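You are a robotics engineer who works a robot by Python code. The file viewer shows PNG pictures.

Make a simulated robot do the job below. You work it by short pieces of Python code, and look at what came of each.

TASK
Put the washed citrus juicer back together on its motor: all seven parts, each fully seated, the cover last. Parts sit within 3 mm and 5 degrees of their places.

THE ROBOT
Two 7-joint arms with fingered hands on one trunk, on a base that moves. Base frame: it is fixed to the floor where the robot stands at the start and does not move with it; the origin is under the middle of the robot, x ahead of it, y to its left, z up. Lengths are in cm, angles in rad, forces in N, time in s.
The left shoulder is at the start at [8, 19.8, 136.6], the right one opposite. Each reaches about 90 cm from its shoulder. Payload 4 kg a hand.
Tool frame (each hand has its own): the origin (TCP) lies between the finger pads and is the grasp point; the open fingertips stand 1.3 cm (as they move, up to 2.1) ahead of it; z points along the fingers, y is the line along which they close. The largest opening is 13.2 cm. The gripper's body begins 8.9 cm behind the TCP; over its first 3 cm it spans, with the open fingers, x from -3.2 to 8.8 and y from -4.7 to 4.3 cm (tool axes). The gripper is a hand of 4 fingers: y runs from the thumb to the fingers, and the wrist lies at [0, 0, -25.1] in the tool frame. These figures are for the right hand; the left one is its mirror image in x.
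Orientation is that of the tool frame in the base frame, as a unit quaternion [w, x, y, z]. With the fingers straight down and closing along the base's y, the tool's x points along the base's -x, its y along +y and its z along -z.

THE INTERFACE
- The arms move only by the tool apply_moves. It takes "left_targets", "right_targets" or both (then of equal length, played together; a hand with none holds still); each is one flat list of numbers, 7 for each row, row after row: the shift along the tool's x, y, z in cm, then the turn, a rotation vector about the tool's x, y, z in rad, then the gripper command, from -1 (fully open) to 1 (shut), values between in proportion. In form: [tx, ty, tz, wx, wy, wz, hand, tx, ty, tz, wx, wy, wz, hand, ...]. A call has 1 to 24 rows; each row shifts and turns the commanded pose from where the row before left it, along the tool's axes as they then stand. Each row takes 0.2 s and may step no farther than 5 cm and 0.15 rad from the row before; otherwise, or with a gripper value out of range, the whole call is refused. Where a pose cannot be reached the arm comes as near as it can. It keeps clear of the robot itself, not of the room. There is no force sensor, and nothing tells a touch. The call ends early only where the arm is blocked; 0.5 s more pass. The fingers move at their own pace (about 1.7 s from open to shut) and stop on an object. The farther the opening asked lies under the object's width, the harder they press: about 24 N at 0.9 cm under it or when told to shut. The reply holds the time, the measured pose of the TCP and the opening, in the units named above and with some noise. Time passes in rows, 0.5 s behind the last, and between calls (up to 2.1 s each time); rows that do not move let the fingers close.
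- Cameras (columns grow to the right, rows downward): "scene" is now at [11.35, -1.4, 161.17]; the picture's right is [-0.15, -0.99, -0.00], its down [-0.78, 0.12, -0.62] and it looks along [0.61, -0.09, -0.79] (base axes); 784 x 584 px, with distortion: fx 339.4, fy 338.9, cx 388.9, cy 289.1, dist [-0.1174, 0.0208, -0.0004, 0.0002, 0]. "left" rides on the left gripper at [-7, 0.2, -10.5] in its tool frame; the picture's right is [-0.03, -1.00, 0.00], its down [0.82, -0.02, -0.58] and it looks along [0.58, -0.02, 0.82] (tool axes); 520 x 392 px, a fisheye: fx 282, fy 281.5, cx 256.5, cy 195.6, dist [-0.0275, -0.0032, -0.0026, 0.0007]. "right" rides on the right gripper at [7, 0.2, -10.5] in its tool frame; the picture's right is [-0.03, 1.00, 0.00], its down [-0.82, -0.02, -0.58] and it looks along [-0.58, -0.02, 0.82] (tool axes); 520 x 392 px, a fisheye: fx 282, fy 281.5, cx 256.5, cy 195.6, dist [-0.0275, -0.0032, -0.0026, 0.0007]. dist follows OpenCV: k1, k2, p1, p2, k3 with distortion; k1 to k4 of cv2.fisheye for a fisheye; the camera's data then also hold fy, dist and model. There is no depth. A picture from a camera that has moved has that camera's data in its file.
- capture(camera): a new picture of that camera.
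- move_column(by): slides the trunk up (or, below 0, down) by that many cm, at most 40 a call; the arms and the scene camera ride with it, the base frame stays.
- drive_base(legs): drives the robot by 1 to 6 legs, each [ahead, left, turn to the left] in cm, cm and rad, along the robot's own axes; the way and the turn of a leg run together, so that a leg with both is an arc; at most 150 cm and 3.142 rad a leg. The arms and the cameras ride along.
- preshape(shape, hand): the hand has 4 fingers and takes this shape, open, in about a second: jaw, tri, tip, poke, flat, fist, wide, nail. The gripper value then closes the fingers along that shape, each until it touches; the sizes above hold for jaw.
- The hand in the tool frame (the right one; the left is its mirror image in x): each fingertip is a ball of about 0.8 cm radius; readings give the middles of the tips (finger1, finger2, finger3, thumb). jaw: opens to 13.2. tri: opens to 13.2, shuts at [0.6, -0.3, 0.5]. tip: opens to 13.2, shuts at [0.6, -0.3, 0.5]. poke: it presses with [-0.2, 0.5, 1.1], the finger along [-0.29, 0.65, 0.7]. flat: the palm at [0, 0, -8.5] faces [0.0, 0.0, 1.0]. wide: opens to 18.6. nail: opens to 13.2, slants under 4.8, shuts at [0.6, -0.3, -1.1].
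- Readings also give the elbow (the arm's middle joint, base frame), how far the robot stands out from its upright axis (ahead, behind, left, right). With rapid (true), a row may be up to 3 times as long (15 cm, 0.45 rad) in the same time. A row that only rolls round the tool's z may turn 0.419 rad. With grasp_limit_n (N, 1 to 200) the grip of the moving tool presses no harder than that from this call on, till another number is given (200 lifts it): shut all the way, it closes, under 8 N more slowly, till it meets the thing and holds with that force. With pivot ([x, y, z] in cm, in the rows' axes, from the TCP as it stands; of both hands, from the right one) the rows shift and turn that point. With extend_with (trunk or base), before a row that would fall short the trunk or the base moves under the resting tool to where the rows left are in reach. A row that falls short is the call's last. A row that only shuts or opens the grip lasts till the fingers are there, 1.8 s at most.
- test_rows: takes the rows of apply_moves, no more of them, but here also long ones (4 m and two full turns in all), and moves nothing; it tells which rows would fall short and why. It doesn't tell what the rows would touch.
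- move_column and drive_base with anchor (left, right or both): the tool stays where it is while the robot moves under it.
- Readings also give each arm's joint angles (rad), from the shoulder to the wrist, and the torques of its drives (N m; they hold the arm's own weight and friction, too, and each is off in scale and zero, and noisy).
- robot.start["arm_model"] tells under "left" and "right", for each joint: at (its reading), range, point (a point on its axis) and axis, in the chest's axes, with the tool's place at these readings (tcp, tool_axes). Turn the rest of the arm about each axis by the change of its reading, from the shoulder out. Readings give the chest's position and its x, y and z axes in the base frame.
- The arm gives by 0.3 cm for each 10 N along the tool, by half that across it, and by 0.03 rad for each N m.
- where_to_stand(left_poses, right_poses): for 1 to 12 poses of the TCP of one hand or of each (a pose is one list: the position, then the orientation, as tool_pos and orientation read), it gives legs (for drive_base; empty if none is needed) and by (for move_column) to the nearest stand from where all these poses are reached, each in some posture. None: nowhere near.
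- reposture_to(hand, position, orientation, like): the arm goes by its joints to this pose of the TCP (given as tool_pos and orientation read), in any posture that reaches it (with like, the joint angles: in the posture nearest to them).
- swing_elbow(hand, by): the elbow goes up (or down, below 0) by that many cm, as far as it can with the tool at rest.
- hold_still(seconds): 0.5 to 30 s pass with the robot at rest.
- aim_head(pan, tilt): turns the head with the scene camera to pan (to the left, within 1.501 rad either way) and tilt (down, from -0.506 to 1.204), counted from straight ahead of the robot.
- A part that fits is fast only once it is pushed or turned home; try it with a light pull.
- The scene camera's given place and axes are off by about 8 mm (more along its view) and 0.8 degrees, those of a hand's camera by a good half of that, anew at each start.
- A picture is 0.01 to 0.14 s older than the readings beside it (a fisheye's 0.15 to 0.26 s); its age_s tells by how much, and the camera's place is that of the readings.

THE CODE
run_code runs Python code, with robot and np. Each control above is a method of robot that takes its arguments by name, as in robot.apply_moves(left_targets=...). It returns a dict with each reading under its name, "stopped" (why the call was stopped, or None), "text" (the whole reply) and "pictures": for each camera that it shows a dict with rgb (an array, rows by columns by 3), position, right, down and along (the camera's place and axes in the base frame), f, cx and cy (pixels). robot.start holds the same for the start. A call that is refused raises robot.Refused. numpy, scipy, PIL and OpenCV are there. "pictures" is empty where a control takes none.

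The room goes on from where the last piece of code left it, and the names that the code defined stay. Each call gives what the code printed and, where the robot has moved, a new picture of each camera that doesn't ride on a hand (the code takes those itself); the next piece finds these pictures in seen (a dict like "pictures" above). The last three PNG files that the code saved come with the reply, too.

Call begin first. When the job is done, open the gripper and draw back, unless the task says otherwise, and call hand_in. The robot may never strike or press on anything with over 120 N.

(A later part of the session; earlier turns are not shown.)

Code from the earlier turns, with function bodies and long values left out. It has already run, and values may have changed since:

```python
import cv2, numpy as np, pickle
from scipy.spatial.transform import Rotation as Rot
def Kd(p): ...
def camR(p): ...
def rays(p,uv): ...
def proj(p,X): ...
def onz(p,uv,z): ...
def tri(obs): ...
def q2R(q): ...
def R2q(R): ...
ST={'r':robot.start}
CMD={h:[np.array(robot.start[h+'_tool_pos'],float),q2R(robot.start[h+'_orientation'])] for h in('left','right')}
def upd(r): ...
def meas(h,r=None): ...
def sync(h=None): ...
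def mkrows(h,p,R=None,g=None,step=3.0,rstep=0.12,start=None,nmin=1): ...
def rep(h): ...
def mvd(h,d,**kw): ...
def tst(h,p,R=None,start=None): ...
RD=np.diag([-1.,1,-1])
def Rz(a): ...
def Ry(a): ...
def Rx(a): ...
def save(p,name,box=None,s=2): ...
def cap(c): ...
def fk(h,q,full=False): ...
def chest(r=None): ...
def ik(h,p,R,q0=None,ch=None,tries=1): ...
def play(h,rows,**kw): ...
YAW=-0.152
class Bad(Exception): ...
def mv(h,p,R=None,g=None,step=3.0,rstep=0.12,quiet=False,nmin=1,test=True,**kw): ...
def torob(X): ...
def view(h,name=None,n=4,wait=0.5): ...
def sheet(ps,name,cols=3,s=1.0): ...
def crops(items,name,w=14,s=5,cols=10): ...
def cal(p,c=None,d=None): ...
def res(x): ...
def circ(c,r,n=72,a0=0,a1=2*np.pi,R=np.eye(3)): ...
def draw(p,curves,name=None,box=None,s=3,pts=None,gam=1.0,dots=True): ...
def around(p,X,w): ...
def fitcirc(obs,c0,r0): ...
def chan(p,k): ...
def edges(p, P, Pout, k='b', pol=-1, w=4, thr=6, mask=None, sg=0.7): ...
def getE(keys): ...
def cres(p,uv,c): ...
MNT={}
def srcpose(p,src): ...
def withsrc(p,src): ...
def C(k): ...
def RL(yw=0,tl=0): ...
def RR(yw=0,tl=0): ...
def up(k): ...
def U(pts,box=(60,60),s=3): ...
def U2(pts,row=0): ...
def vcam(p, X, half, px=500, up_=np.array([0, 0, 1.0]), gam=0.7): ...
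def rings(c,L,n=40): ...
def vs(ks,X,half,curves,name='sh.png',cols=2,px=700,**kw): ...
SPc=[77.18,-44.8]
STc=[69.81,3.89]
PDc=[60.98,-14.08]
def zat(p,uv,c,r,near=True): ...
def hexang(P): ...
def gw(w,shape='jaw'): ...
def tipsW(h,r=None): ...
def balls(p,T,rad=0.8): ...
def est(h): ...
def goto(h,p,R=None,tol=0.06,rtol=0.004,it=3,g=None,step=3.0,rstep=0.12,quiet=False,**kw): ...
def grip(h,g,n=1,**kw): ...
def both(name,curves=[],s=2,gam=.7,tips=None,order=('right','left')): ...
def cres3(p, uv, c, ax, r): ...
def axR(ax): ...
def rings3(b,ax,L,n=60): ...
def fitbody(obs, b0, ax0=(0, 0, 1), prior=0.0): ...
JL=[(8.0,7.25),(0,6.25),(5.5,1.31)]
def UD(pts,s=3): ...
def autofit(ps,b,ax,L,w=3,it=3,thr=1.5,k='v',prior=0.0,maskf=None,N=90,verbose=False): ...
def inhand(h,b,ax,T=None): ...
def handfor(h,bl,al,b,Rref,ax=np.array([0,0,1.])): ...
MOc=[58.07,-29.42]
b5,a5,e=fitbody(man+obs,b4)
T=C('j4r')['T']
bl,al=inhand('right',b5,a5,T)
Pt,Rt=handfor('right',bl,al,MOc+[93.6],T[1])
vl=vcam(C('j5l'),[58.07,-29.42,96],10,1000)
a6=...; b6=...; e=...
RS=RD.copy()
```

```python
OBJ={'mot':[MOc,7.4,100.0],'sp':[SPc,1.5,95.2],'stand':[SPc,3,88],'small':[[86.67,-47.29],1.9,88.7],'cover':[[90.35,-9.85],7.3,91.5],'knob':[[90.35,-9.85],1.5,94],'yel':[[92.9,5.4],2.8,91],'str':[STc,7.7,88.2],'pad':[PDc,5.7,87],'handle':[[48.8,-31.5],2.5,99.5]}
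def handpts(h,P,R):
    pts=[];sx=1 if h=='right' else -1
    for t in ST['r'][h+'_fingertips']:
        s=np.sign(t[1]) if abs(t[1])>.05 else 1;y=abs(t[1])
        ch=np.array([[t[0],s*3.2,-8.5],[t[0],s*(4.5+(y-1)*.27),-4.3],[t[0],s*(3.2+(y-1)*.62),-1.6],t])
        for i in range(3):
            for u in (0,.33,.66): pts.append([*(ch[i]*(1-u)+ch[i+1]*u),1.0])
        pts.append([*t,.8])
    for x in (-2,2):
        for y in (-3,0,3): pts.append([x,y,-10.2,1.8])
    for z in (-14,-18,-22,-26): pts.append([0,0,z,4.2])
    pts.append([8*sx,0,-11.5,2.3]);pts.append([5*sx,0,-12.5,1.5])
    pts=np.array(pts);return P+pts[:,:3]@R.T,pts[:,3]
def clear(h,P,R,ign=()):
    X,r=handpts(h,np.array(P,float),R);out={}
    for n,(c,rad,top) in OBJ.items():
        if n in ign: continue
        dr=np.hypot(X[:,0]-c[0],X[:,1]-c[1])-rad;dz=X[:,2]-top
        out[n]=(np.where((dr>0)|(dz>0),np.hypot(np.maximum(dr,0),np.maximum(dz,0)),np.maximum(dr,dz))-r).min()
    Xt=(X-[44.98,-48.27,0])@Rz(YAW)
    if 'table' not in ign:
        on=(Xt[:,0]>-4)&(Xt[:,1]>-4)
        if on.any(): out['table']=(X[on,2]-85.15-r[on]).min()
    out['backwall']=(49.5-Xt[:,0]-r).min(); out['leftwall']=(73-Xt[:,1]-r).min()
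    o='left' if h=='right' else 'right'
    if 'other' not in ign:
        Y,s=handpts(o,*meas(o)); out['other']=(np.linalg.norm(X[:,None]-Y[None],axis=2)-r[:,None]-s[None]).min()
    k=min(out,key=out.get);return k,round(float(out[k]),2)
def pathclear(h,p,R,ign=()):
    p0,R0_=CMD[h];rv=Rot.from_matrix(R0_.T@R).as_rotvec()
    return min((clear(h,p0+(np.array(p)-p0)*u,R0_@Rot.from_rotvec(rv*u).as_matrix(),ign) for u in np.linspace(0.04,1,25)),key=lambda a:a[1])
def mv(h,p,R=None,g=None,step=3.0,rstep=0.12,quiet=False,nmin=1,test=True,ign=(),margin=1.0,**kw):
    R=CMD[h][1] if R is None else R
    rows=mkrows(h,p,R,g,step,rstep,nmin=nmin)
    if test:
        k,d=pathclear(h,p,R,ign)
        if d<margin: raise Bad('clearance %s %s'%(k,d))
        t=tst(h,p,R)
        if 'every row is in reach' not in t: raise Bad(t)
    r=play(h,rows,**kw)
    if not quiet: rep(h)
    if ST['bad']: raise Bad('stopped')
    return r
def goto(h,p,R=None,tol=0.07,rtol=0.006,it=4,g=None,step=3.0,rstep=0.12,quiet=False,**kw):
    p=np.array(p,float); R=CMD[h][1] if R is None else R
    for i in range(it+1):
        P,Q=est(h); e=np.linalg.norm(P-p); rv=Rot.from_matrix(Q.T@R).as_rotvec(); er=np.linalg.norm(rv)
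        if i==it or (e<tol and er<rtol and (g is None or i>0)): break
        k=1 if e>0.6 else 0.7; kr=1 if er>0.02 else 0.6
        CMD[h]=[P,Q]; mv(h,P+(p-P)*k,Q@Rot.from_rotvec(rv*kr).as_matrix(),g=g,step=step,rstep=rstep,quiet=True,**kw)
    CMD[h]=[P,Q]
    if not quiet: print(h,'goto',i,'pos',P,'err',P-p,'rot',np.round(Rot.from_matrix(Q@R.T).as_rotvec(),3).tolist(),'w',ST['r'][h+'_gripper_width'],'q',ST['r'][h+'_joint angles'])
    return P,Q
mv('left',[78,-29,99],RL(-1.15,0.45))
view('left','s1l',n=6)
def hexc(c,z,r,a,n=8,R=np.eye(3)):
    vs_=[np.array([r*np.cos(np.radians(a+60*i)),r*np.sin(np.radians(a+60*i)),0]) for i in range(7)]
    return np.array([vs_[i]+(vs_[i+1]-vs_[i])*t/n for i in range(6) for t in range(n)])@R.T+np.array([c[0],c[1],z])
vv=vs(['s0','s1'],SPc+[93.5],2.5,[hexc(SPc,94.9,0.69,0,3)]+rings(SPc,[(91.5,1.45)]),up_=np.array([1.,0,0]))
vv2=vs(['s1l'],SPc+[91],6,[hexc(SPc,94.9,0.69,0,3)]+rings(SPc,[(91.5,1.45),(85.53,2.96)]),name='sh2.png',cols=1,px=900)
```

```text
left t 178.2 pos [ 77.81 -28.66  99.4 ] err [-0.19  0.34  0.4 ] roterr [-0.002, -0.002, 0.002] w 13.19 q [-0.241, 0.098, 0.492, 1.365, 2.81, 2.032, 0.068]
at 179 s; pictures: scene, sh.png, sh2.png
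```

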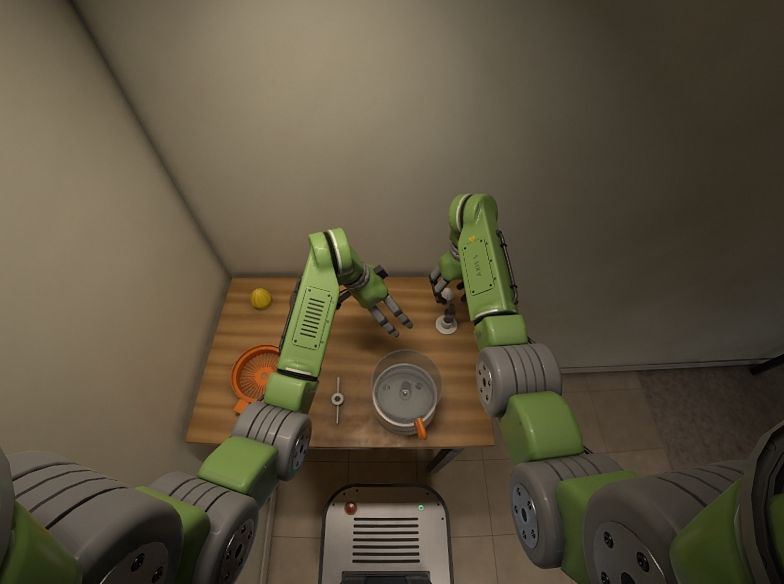

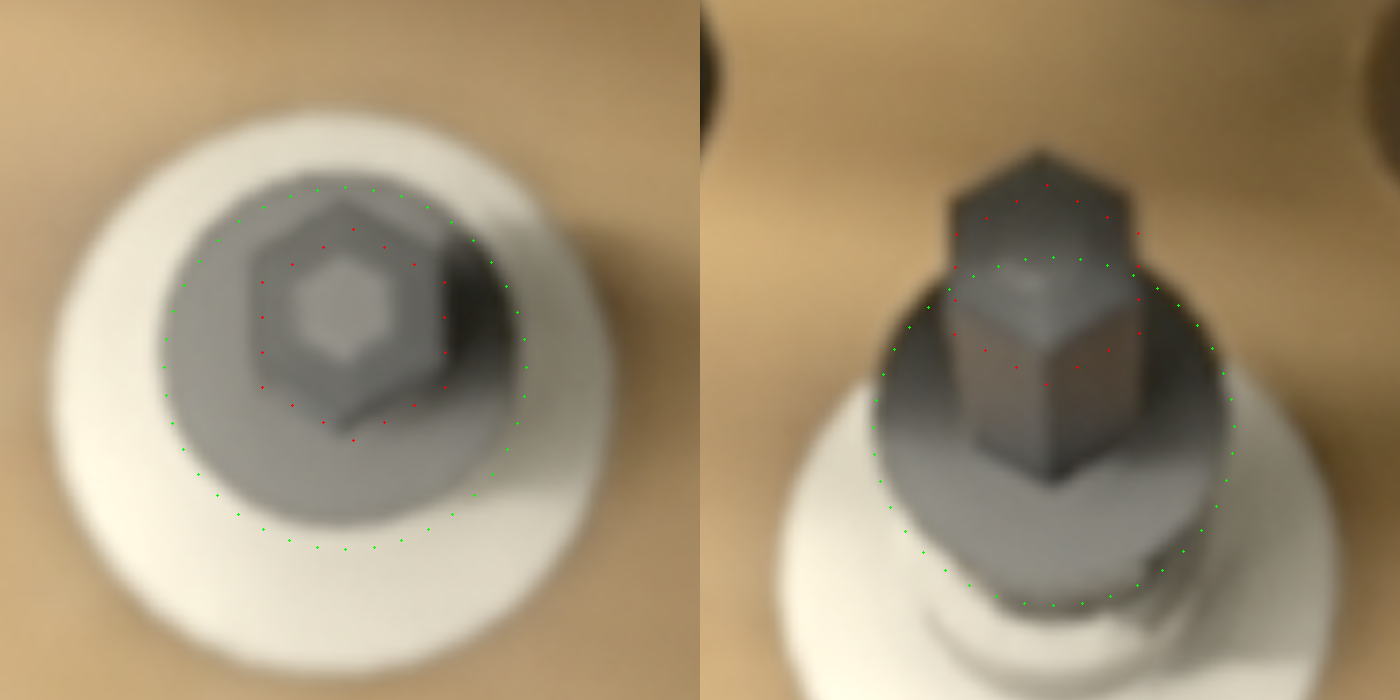

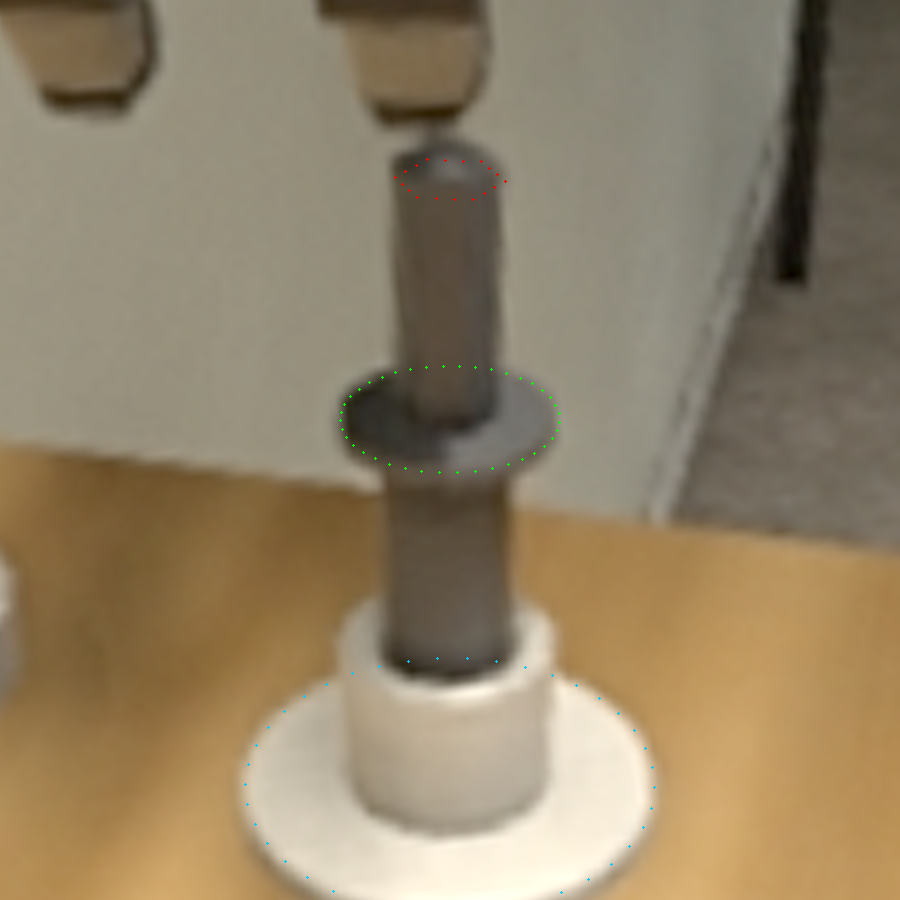

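```python
SPc=[77.25,-44.76]
goto('right',[SPc[0]+1.82,SPc[1],94.4],RS,step=1.2,ign=('sp',))
grip('right',gw(1.9),2)
grip('right',1.0,1,grasp_limit_n=8)
upd(robot.hold_still(seconds=1.0)); print(ST['r']['right_gripper_width'],ST['r']['right_fingertips'])
view('right','s2r');view('left','s2l',wait=0)
SPL=[(6.0,1.45),(0,0.85),(9.55,0.69)]
vv=vs(['s2r','s2l'],SPc+[92],6.5,rings3(SPc+[85.5],[0,0,1],SPL,30),px=780)
```

```text
right goto 2 pos [ 79.09 -44.78  94.36] err [ 0.02 -0.02 -0.04] rot [0.004, -0.003, 0.0] w 3.14 q [-0.065, 0.26, 0.7, 0.724, 2.447, 2.066, 0.784]
right w 1.81 [[1.88, 1.66, 0.51], [-1.81, 1.7, 0.46], [-1.76, -1.73, 0.51], [1.88, -1.75, 0.53]]
right w 0.4 [[1.85, 1.47, 0.51], [-1.81, 0.59, 0.53], [-1.79, -0.67, 0.52], [1.78, -1.07, 0.47]]
0.38 [[1.78, 1.31, 0.54], [-1.78, 0.46, 0.38], [-1.8, -0.58, 0.46], [1.82, -1.0, 0.46]]
at 185 s; pictures: scene, sh.png
```

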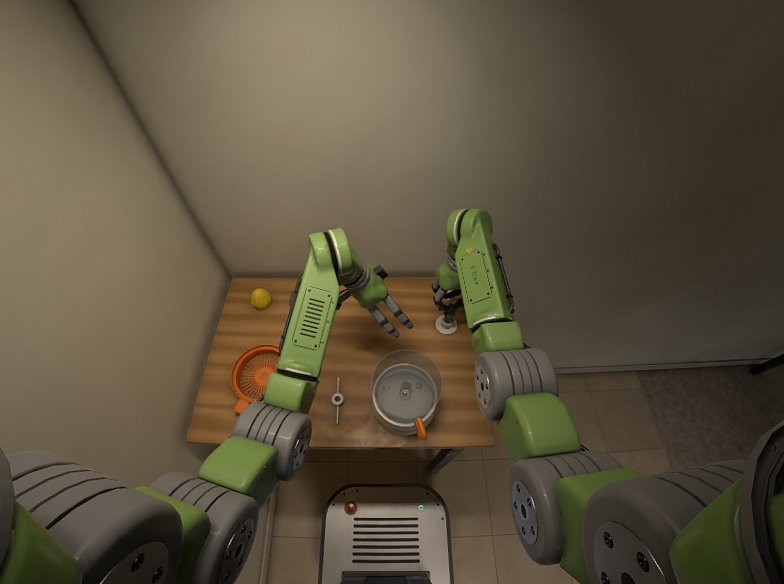

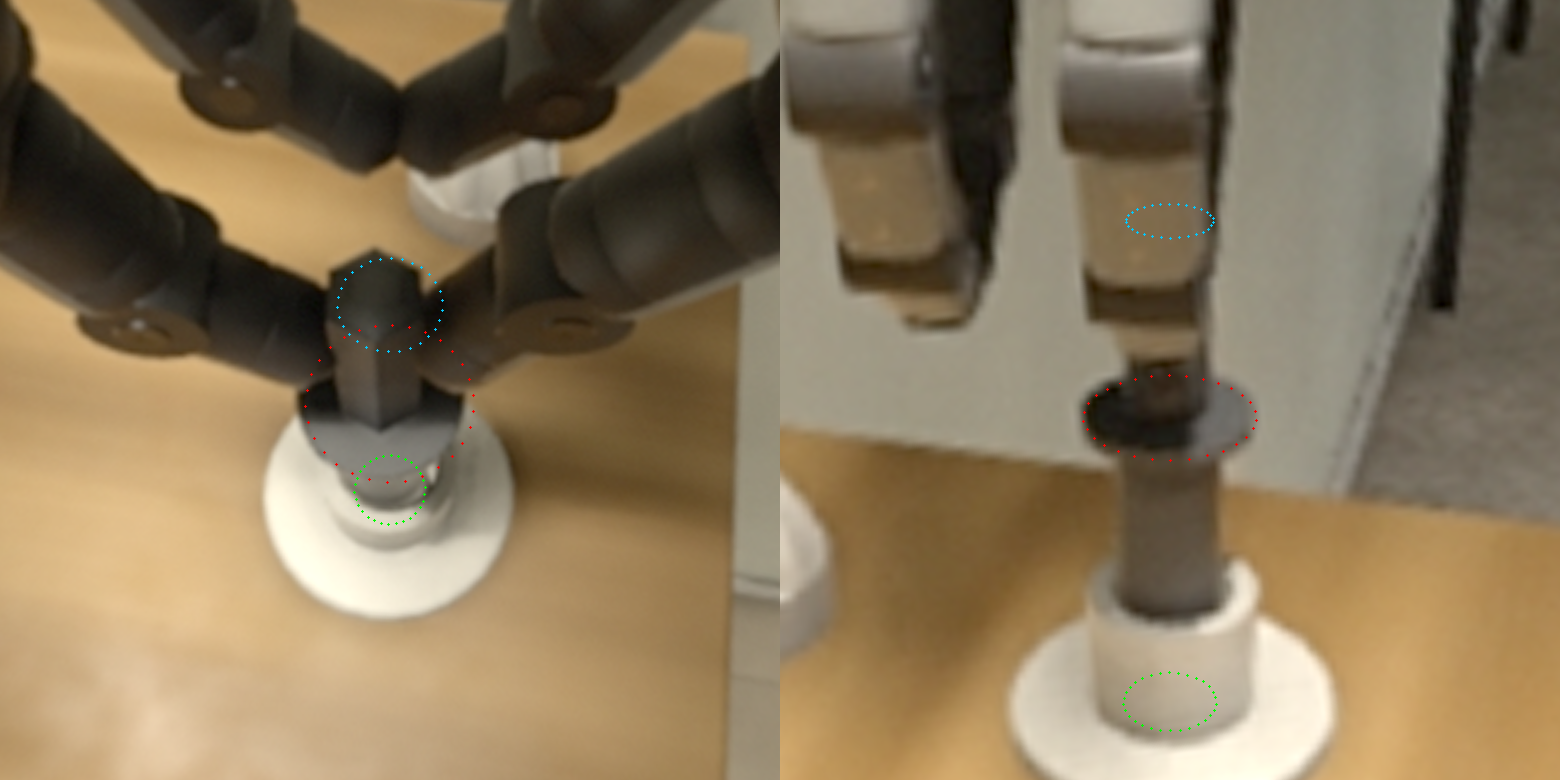

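```python
mvd('right',[0,0,3.2],step=0.5,ign=('sp',))
mvd('right',[0,0,3.0],step=1,ign=('sp',))
del OBJ['sp']
view('right','s3r');view('left','s3l',wait=0); print(ST['r']['right_fingertips'])
vv=vs(['s3r','s3l'],SPc+[96],6.5,rings3(SPc+[91.7],[0,0,1],SPL,30),px=780)
```

```text
right t 186.6 pos [ 79.07 -44.74  97.6 ] err [-0.02  0.04  0.04] roterr [-0.0, -0.001, -0.0] w 0.38 q [-0.065, 0.23, 0.792, 0.735, 2.379, 2.182, 0.716]
right t 187.7 pos [ 78.86 -44.72 100.65] err [-0.23  0.06  0.09] roterr [-0.0, -0.001, -0.0] w 0.38 q [-0.068, 0.222, 0.876, 0.724, 2.314, 2.285, 0.653]
[[1.78, 1.31, 0.54], [-1.78, 0.46, 0.38], [-1.8, -0.58, 0.46], [1.82, -1.0, 0.46]]
at 188 s; pictures: scene, sh.png
```

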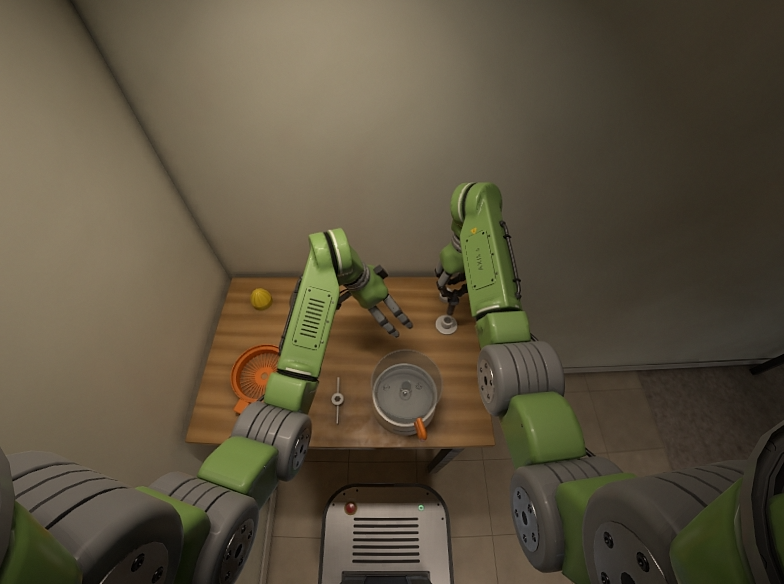

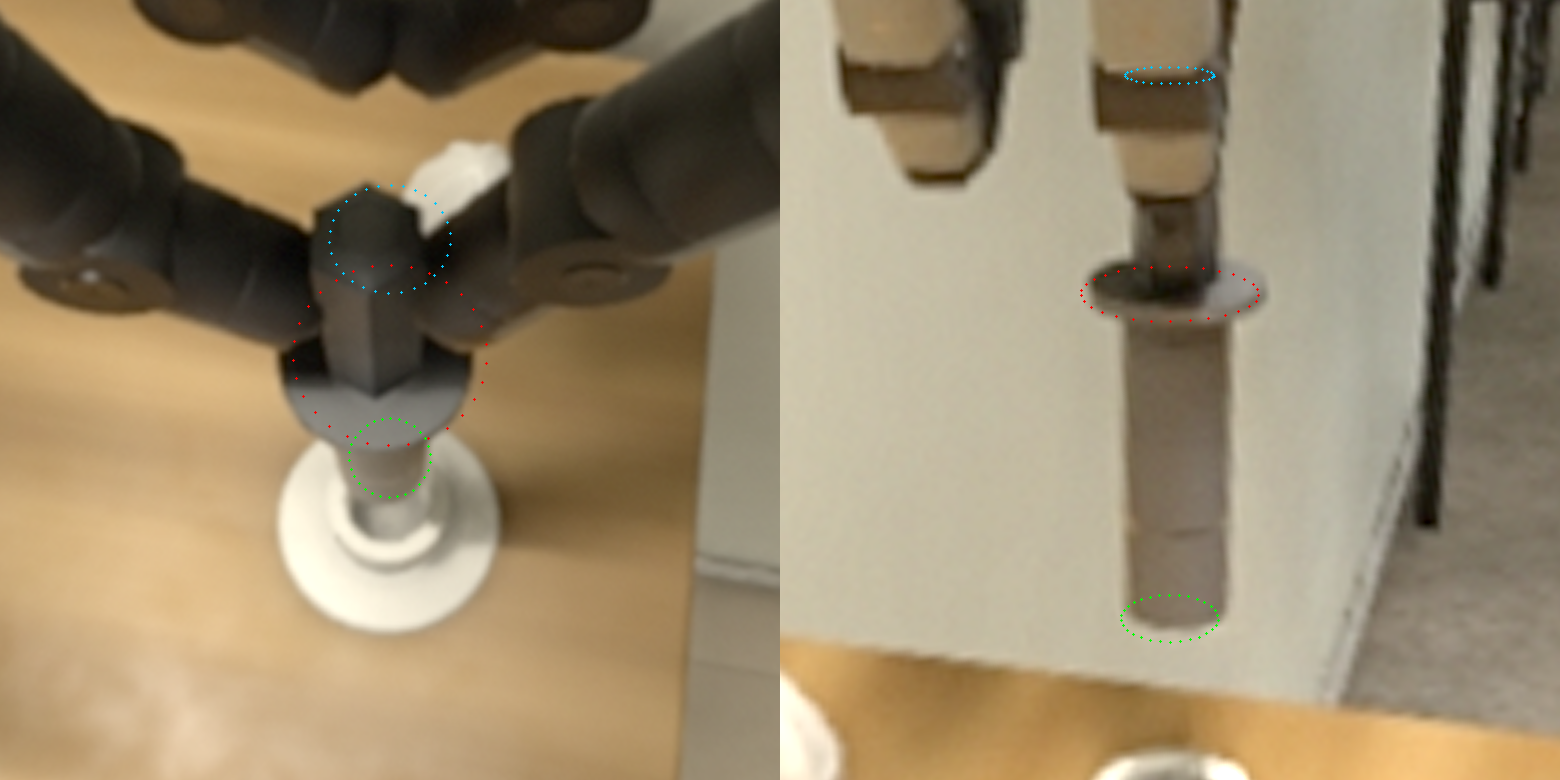

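```python
def camof(h,P,R):
    t,M=MNT[h]; return P+R@t,R@M
def showposes(Pl,yw,tl,el,dist,tdir,tang,Lobj,Rr0,xoff=1.8):
    Rl=RL(yw,tl); c,M=camof('left',np.array(Pl,float),Rl); fw=Rz(YAW+yw)@[1,0,0]
    B=c+dist*(np.cos(el)*fw+np.sin(el)*np.array([0,0,1.]))
    d=np.array([np.cos(tdir),np.sin(tdir),0]); Rr=Rot.from_rotvec(np.cross([0,0,-1],d)*tang).as_matrix()@Rr0
    Pr=B-Rr@[xoff,0,Lobj]; off=np.degrees(np.arccos(Rr[:,2]@(c-B)/dist))
    return Rl,B,Pr,Rr,off
for Pl,yw,tl in (([74,-25,99],-0.6,1.5),([74,-22,99],-0.5,1.5),([76,-22,99],-0.4,1.45)):
    Rl,B,Pr,Rr,off=showposes(Pl,yw,tl,0.8,17,np.radians(105),0.5,8.7,RS)
    print(Pl,B,Pr,off,clear('left',Pl,Rl,('other',)),tst('left',Pl,Rl)[:170],'|',tst('right',Pr,Rr)[:170])
```

```text
[74, -25, 99] [ 74.45 -25.71 105.05] [ 77.32 -29.68 112.46] 24.066883424740475 ('mot', 0.53) left hand would fall short: row 1 (row 1: joint 5 at its end (1 is at the shoulder); short by 5.3 cm and 1.1 rad; another posture of the arm reaches the last pose; with e | every row is in reach
right fingertips at the last pose, as now bent (base frame): [[75.5, -28.3, 112.9], [79.0, -28.9, 112.1], [79.0, -29.9, 111.5], [75.4, -30.3, 111.8]
[74, -22, 99] [ 74.52 -22.66 105.05] [ 77.38 -26.63 112.46] 26.616479214640634 ('mot', 1.66) left hand would fall short: row 1 (row 1: joint 5 at its end (1 is at the shoulder); short by 7.5 cm and 1.134 rad; another posture of the arm reaches the last pose; with | every row is in reach
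right fingertips at the last pose, as now bent (base frame): [[75.6, -25.2, 112.9], [79.1, -25.9, 112.1], [79.1, -26.8, 111.5], [75.5, -27.3, 111.8]
[76, -22, 99] [ 76.33 -22.45 105.61] [ 79.2  -26.43 113.02] 29.268506411542525 ('pad', 3.14) left hand would fall short: row 1 (row 1: joint 5 at its end (1 is at the shoulder); short by 6.6 cm and 1.134 rad; another posture of the arm reaches the last pose; with | every row is in reach
right fingertips at the last pose, as now bent (base frame): [[77.4, -25.0, 113.4], [80.9, -25.7, 112.7], [80.9, -26.6, 112.1], [77.3, -27.1, 112.4]
at 188 s; pictures: scene
```

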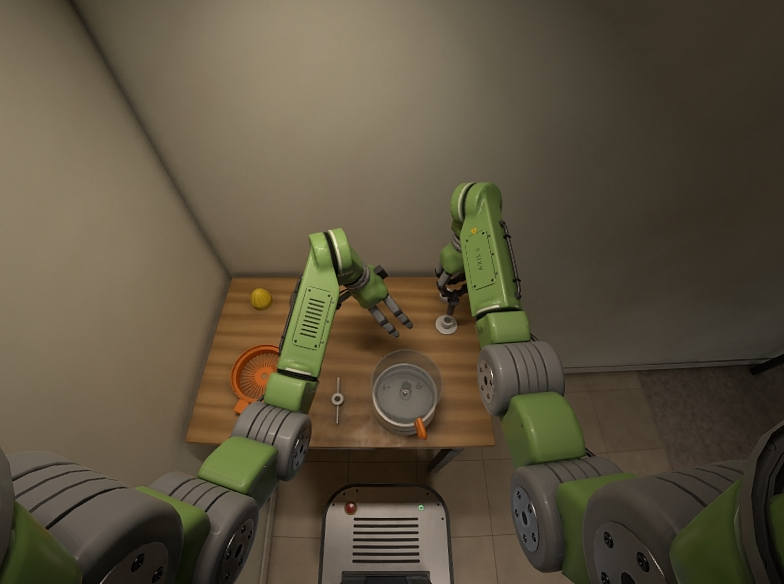

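```python
for yw in (-0.4,-0.2,0,0.2):
  for tl in (0.9,1.1,1.3,1.5):
    Pl=[78,-18,100]; t=tst('left',Pl,RL(yw,tl)); print(yw,tl,clear('left',Pl,RL(yw,tl),('other',)),'OK' if 'every' in t else t[42:120])
```

```text
-0.4 0.9 ('cover', 6.33) joint 5 at its end (1 is at the shoulder); short by 8.3 cm and 0.663 rad; anot
-0.4 1.1 ('cover', 6.17) joint 5 at its end (1 is at the shoulder); short by 9.3 cm and 0.838 rad; anot
-0.4 1.3 ('cover', 6.07) joint 5 at its end (1 is at the shoulder); short by 10.1 cm and 1.03 rad; anot
-0.4 1.5 ('pad', 3.72) joint 5 at its end (1 is at the shoulder); short by 10.1 cm and 1.169 rad; ano
-0.2 0.9 ('cover', 6.79) joint 3, 5 at its end (1 is at the shoulder); short by 5.8 cm and 0.559 rad; a
-0.2 1.1 ('cover', 6.57) joint 3, 5 at its end (1 is at the shoulder); short by 8.7 cm and 0.908 rad; a
-0.2 1.3 ('pad', 6.07) joint 5 at its end (1 is at the shoulder); short by 9.7 cm and 1.117 rad; anot
-0.2 1.5 ('pad', 3.53) joint 5 at its end (1 is at the shoulder); short by 10.0 cm and 1.274 rad; ano
0 0.9 ('mot', 5.2) OK
0 1.1 ('mot', 5.18) joint 3, 5 at its end (1 is at the shoulder); short by 7.8 cm and 0.925 rad; a
0 1.3 ('mot', 4.23) joint 3, 5 at its end (1 is at the shoulder); short by 9.2 cm and 1.169 rad; a
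0 1.5 ('mot', 2.82) joint 5 at its end (1 is at the shoulder); short by 9.8 cm and 1.361 rad; anot
0.2 0.9 ('mot', 2.67) OK
0.2 1.1 ('mot', 2.65) OK
0.2 1.3 ('mot', 1.75) joint 3, 5 at its end (1 is at the shoulder); short by 8.4 cm and 1.187 rad; a
0.2 1.5 ('mot', -0.68) joint 5 at its end (1 is at the shoulder); short by 9.6 cm and 1.449 rad; anot
at 188 s; pictures: scene
```

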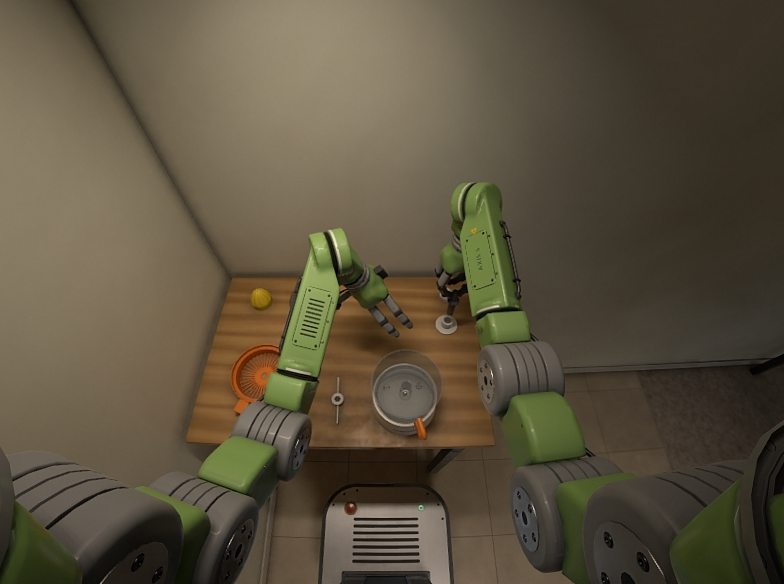

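```python
pl=C('s3l'); print(pl['position'],pl['along'])
for yw in (0,0.25):
  for a in (0.8,1.0,1.2,1.4):
    Rr=Rz(yw)@Rx(a)@RS
    for B in ([79,-34,104],[76,-36,107]):
        Pr=np.array(B)-Rr@[1.8,0,8.7]; t=tst('right',Pr,Rr); d=pl['position']-B
        print(yw,a,B,Pr,np.degrees(np.arccos(Rr[:,2]@d/np.linalg.norm(d))).round(),np.linalg.norm(d).round(),proj(pl,B),clear('right',Pr,Rr),'OK' if 'every' in t else t[42:120])
```

```text
[ 74.75 -18.42 106.28] [ 0.24 -0.84 -0.49]
0 0.8 [79, -34, 104] [ 80.8  -40.24 110.06] 54.0 16.0 [[249.64 300.11]] ('backwall', 8.28) OK
0 0.8 [76, -36, 107] [ 77.8  -42.24 113.06] 42.0 18.0 [[191.29 346.75]] ('backwall', 10.95) OK
0 1.0 [79, -34, 104] [ 80.8  -41.32 108.7 ] 43.0 16.0 [[249.64 300.11]] ('backwall', 7.63)  joint 5 at its end (1 is at the shoulder); short by 1.4 cm and 0.157 rad; ano
0 1.0 [76, -36, 107] [ 77.8  -43.32 111.7 ] 31.0 18.0 [[191.29 346.75]] ('backwall', 10.3) OK
0 1.2 [79, -34, 104] [ 80.8  -42.11 107.15] 33.0 16.0 [[249.64 300.11]] ('backwall', 7.16)  joint 5 at its end (1 is at the shoulder); short by 2.4 cm and 0.401 rad; ano
0 1.2 [76, -36, 107] [ 77.8  -44.11 110.15] 19.0 18.0 [[191.29 346.75]] ('backwall', 9.82)  joint 5, 6 at its end (1 is at the shoulder); short by 1.5 cm and 0.209 rad; 
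0 1.4 [79, -34, 104] [ 80.8  -42.57 105.48] 23.0 16.0 [[249.64 300.11]] ('backwall', 6.88)  joint 5 at its end (1 is at the shoulder); short by 2.6 cm and 0.663 rad; the
0 1.4 [76, -36, 107] [ 77.8  -44.57 108.48] 8.0 18.0 [[191.29 346.75]] ('backwall', 9.54)  joint 5 at its end (1 is at the shoulder); short by 2.7 cm and 0.471 rad; ano
0.25 0.8 [79, -34, 104] [ 82.29 -39.6  110.06] 52.0 16.0 [[249.64 300.11]] ('backwall', 2.44) OK
0.25 0.8 [76, -36, 107] [ 79.29 -41.6  113.06] 43.0 18.0 [[191.29 346.75]] ('backwall', 5.1) OK
0.25 1.0 [79, -34, 104] [ 82.56 -40.65 108.7 ] 41.0 16.0 [[249.64 300.11]] ('backwall', 0.75)  joint 5 at its end (1 is at the shoulder); short by 1.4 cm and 0.14 rad; the 
0.25 1.0 [76, -36, 107] [ 79.56 -42.65 111.7 ] 32.0 18.0 [[191.29 346.75]] ('backwall', 3.41) OK
0.25 1.2 [79, -34, 104] [ 82.75 -41.41 107.15] 29.0 16.0 [[249.64 300.11]] ('backwall', -0.48)  joint 5 at its end (1 is at the shoulder); short by 2.7 cm and 0.401 rad; no 
0.25 1.2 [76, -36, 107] [ 79.75 -43.41 110.15] 21.0 18.0 [[191.29 346.75]] ('backwall', 2.18)  joint 5 at its end (1 is at the shoulder); short by 1.4 cm and 0.175 rad; no 
0.25 1.4 [79, -34, 104] [ 82.87 -41.86 105.48] 18.0 16.0 [[249.64 300.11]] ('backwall', -1.2)  joint 5 at its end (1 is at the shoulder); short by 3.1 cm and 0.628 rad; no 
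0.25 1.4 [76, -36, 107] [ 79.87 -43.86 108.48] 13.0 18.0 [[191.29 346.75]] ('backwall', 1.46)  joint 5 at its end (1 is at the shoulder); short by 2.5 cm and 0.436 rad; no
at 188 s; pictures: scene
```

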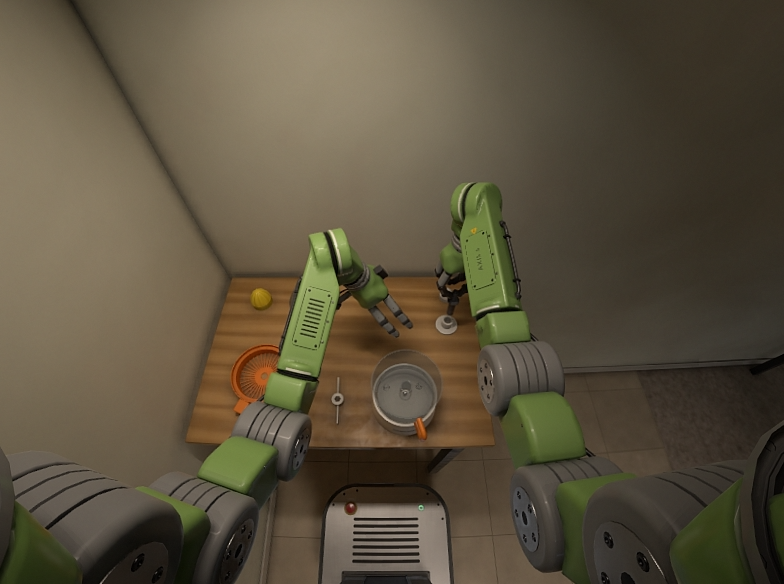

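```python
mv('right',[78,-45,110],RS)
Rr=Rx(1.0)@RS; B=np.array([76.5,-35,106.3]); Pr=B-Rr@[1.8,0,8.7]
try: mv('right',Pr,Rr,rstep=0.08)
except Bad as e:
    print(e); Rr=Rx(0.92)@RS; Pr=B-Rr@[1.8,0,8.7]; mv('right',Pr,Rr,rstep=0.08)
view('right','s4r');view('left','s4l',wait=0,n=10); print(ST['r']['right_fingertips'])
P,R=C('s4r')['T']; B=P+R@[1.8,0.1,8.7]
vv=vs(['s4l'],B,2.2,[],px=700,cols=1,gam=0.5)
save(up('s4l'),'sh2.png',s=2)
```

```text
right t 189.3 pos [ 78.07 -44.86 110.15] err [0.07 0.14 0.15] roterr [-0.004, 0.002, 0.0] w 0.38 q [-0.068, 0.195, 1.194, 0.586, 2.068, 2.606, 0.414]
right t 192.4 pos [ 78.14 -42.45 111.  ] err [-0.16 -0.13 -0.  ] roterr [-0.023, 0.01, 0.003] w 0.38 q [0.274, 0.501, 0.543, 0.759, 2.873, 2.85, 0.248]
[[1.78, 1.31, 0.54], [-1.78, 0.46, 0.38], [-1.8, -0.58, 0.46], [1.82, -1.0, 0.46]]
at 193 s; pictures: scene, sh.png, sh2.png
```

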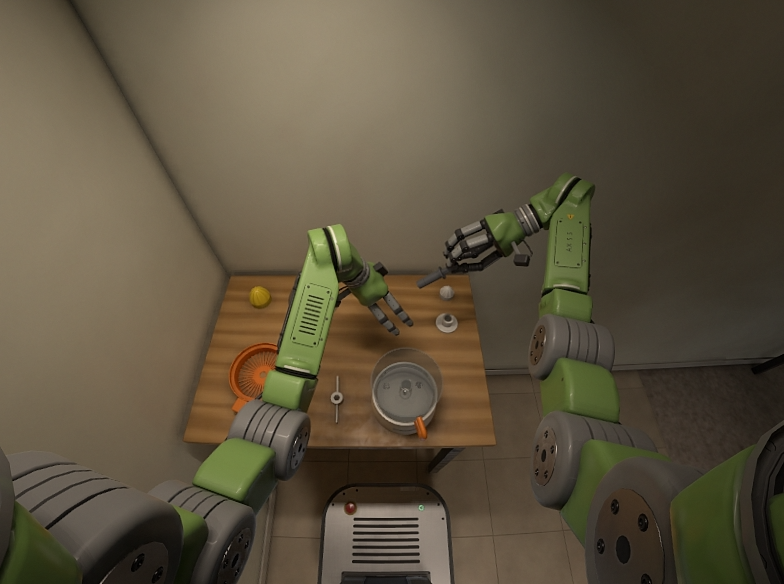

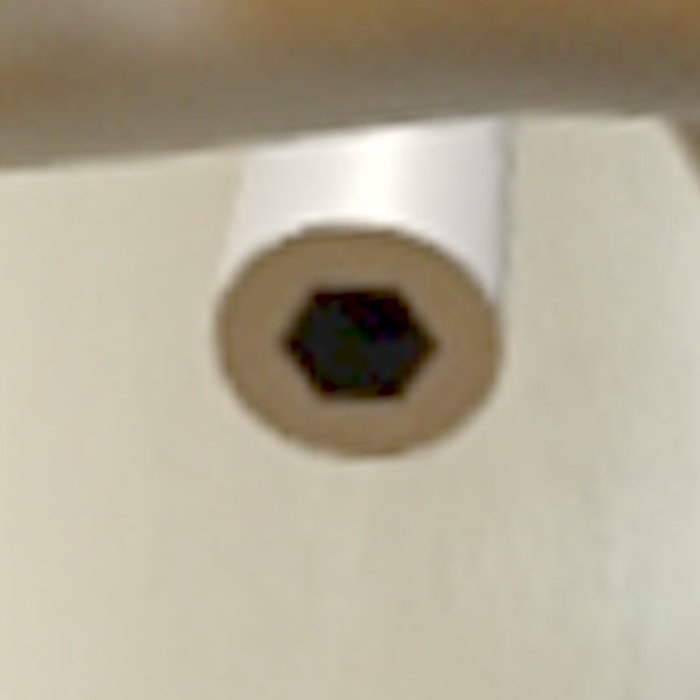

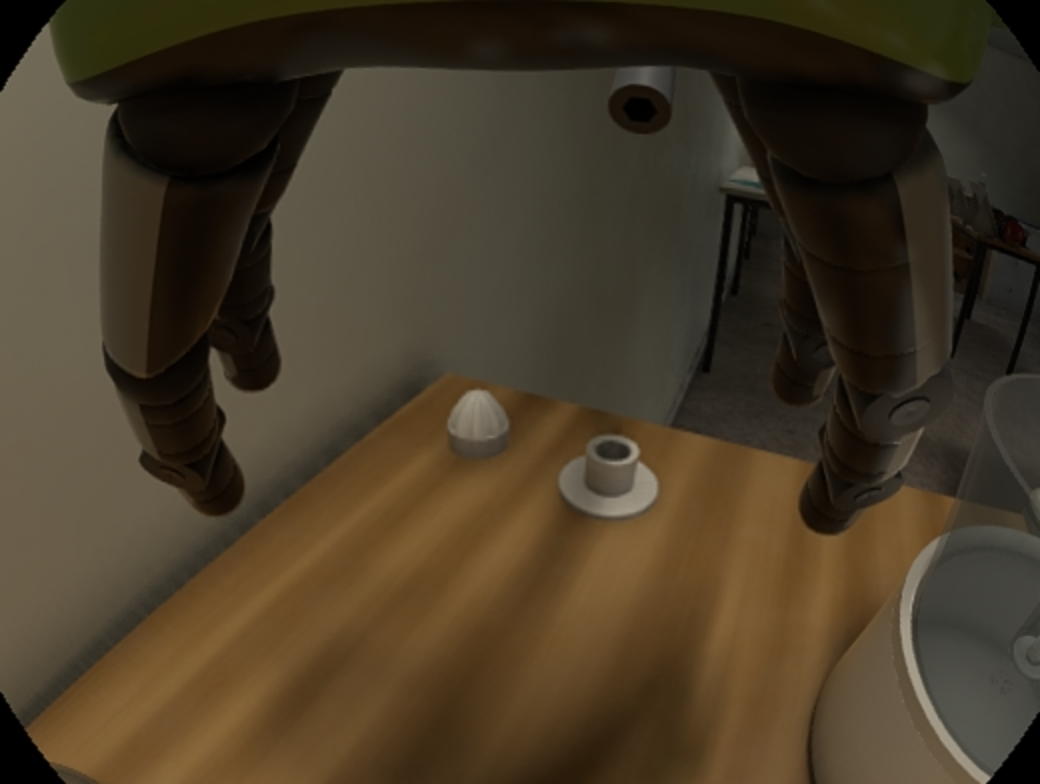

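```python
def onplane(p,uv,c,n):
    v=rays(p,uv);o=p['position'];return o+v*(((np.array(c)-o)@n)/(v@n))[:,None]
Q=(onplane(vv[0],[(281,343),(318,284),(399,284),(441,345),(402,401),(322,403)],B,R[:,2])-P)@R; print(hexang(Q),Q[:,2])
mv('right',[79,-47,111.5],RS,rstep=0.08)
mv('left',[76,-9,103],RL(-1.0,0.4))
r=upd(robot.drive_base(legs=[[-15,0,0]])); sync(); print(r['robot x, y, heading'],meas('left')[0],meas('right')[0])
mv('left',[61,-12,100],RL(-1.25,0.45))
SHA=np.radians(-5.8)
RS2=Rz(SHA)@RS
print(tst('right',np.array(MOc+[110.5])-RS2@[1.8,0.1,0],RS2),tst('right',np.array(MOc+[100.5])-RS2@[1.8,0.1,0],RS2))
```

```text
(array([1.87, 0.14]), np.float64(-1.2902142081138033), np.float64(0.5102920397073893)) [8.7 8.7 8.7 8.7 8.7 8.7]
right t 195.9 pos [ 78.78 -47.02 111.76] err [-0.22 -0.02  0.26] roterr [-0.024, 0.01, 0.004] w 0.38 q [-0.035, 0.269, 1.206, 0.503, 2.039, 2.613, 0.361]
left t 198.4 pos [ 75.78  -9.17 103.51] err [-0.22 -0.17  0.51] roterr [-0.0, -0.007, -0.007] w 13.19 q [0.18, -0.182, 0.764, 1.525, 2.571, 2.473, -0.408]
[8.79, -17.8, -0.152] [ 61.31  -6.77 103.35] [ 64.37 -44.55 111.91]
left t 201.6 pos [ 61.05 -12.02 100.16] err [ 0.05 -0.02  0.16] roterr [-0.003, 0.005, -0.005] w 13.19 q [0.096, -0.11, 0.667, 1.44, 2.717, 2.367, -0.501]
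every row is in reach
right fingertips at the last pose, as now bent (base frame): [[58.3, -28.3, 109.9], [61.8, -29.5, 110.0], [61.7, -30.6, 109.9], [58.1, -30.6, 109.9]] every row is in reach
right fingertips at the last pose, as now bent (base frame): [[58.3, -28.3, 99.9], [61.8, -29.5, 100.0], [61.7, -30.5, 99.9], [58.1, -30.6, 99.9]]
at 202 s; pictures: scene
```

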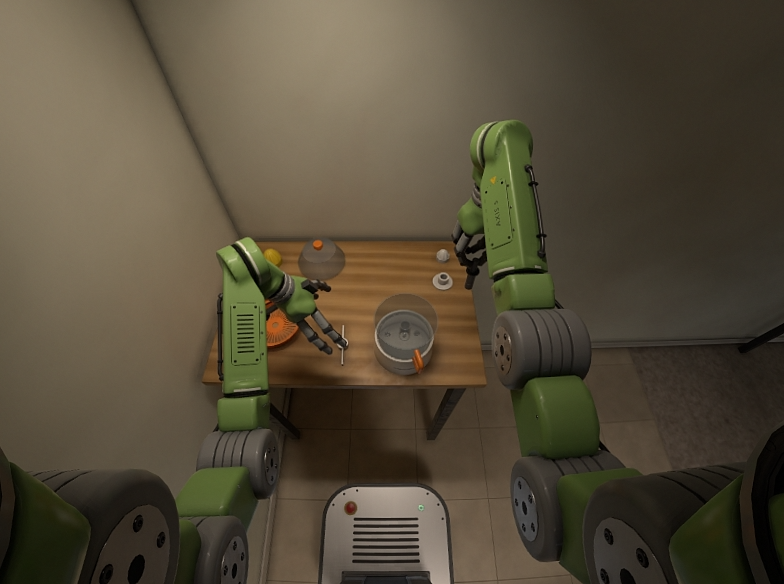

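```python
OFF=np.array([1.85,0.14,0])
goto('right',np.array(MOc+[111.3])-RS2@OFF,RS2,it=1)
goto('right',np.array(MOc+[107.3])-RS2@OFF,RS2,step=1.5)
view('right','s5r',n=6);view('left','s5l',wait=0,n=6)
P,R=C('s5r')['T']; B=P+R@[1.85,0.14,8.7]; print(B)
SPL=[(5.8,1.45),(0,0.9),(9.3,0.69)]
cv=rings3(B,-R[:,2],SPL,30)+rings(MOc,[(97.5,1.31),(92.7,7.12),(93.4,0.25)])
vv=vs(['s5r','s5l'],MOc+[100],8.5,cv,px=780)
```

```text
right goto 1 pos [ 59.77 -29.64 111.15] err [-0.12  0.11 -0.15] rot [0.0, -0.004, 0.001] w 0.38 q [-0.33, -0.01, 1.445, 0.55, 2.066, 2.613, 0.777]
right goto 4 pos [ 59.96 -29.77 107.36] err [ 0.07 -0.02  0.06] rot [-0.0, 0.003, -0.0] w 0.38 q [-0.33, -0.016, 1.311, 0.644, 2.14, 2.522, 0.848]
[ 58.13 -29.44  98.67]
at 207 s; pictures: scene, sh.png
```

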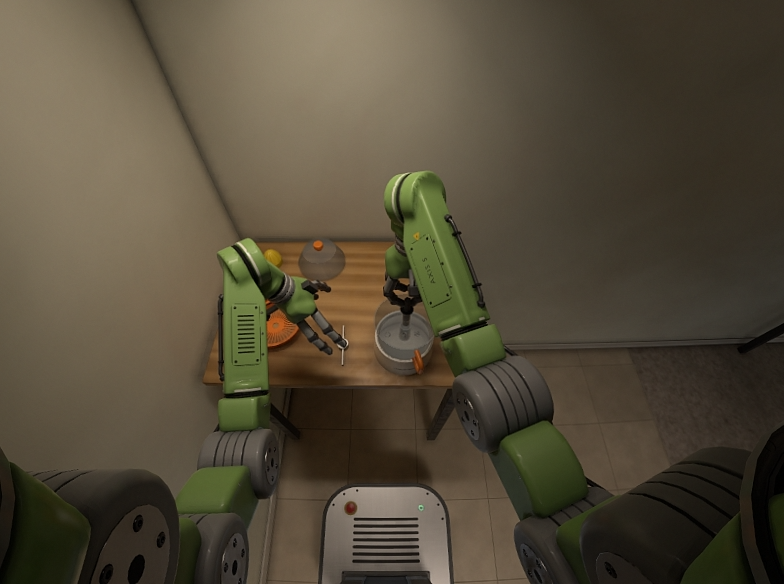

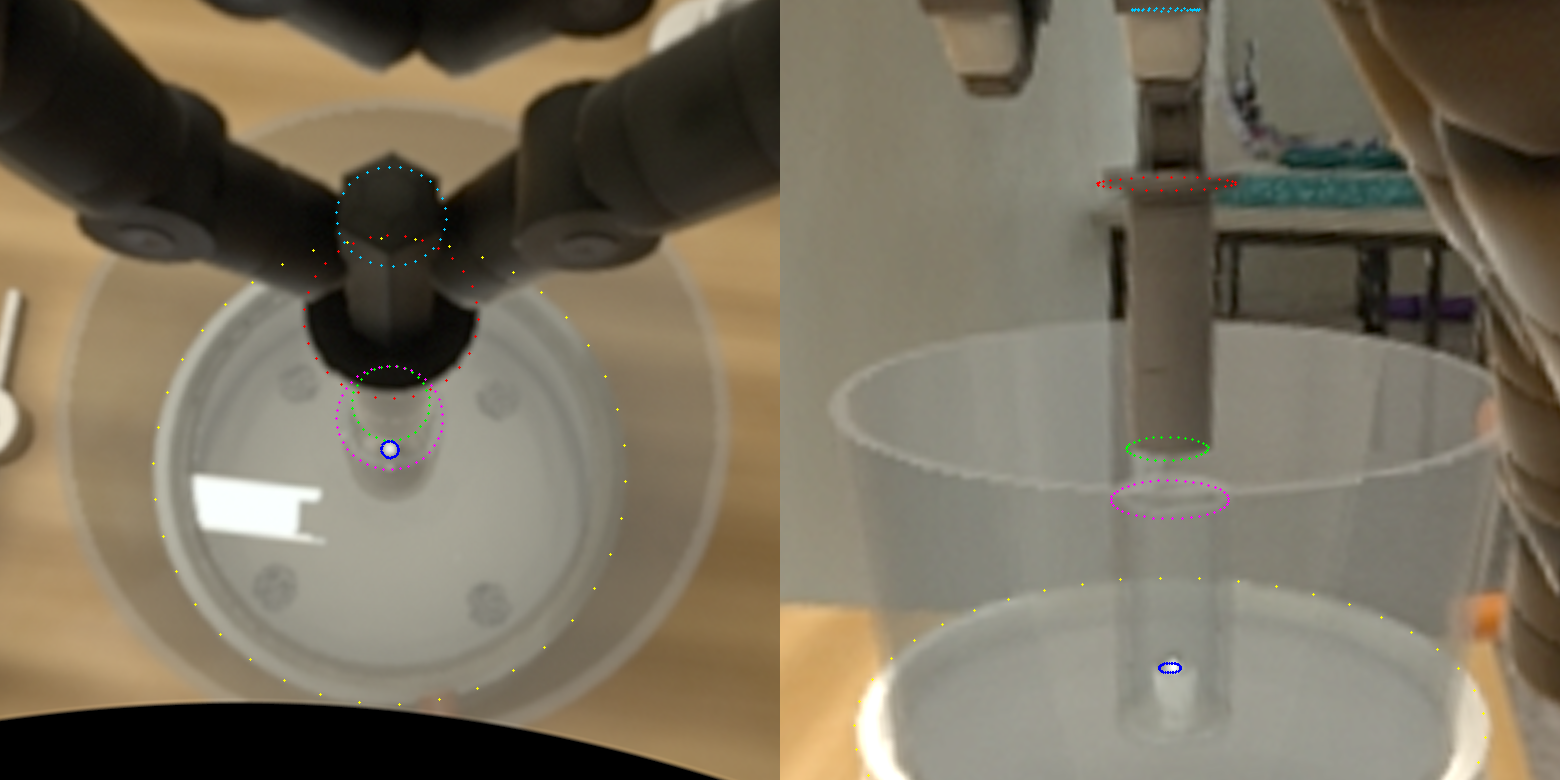

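```python
XY=(np.array(MOc+[0])-RS2@OFF)[:2]
goto('right',[*XY,106.0],RS2,step=0.4,it=2,ign=('mot',))
goto('right',[*XY,104.3],RS2,step=0.4,it=2,ign=('mot',))
goto('right',[*XY,102.5],RS2,step=0.4,it=3,ign=('mot',))
view('right','s6r',n=6);view('left','s6l',wait=0,n=6); print(ST['r']['right_fingertips'])
P,R=C('s6r')['T']; B=P+R@[1.85,0.14,8.75]; print(B)
cv=rings3(B,-R[:,2],SPL,30)+rings(MOc,[(97.5,1.31),(92.7,7.12),(93.4,0.25)])
vv=vs(['s6r','s6l'],MOc+[97],6,cv,px=780)
```

```text
right goto 2 pos [ 59.78 -29.82 106.03] err [-0.11 -0.07  0.03] rot [-0.003, -0.005, -0.001] w 0.38 q [-0.332, -0.033, 1.271, 0.689, 2.168, 2.482, 0.881]
right goto 2 pos [ 59.83 -29.84 104.3 ] err [-0.07 -0.1   0.  ] rot [0.006, -0.005, 0.001] w 0.38 q [-0.326, -0.033, 1.211, 0.724, 2.213, 2.435, 0.915]
right goto 1 pos [ 59.94 -29.72 102.47] err [ 0.04  0.03 -0.03] rot [-0.004, 0.001, -0.0] w 0.38 q [-0.333, -0.016, 1.145, 0.74, 2.239, 2.382, 0.956]
[[1.78, 1.31, 0.54], [-1.78, 0.46, 0.38], [-1.8, -0.58, 0.46], [1.82, -1.0, 0.46]]
[ 58.11 -29.43  93.78]
at 212 s; pictures: scene, sh.png
```

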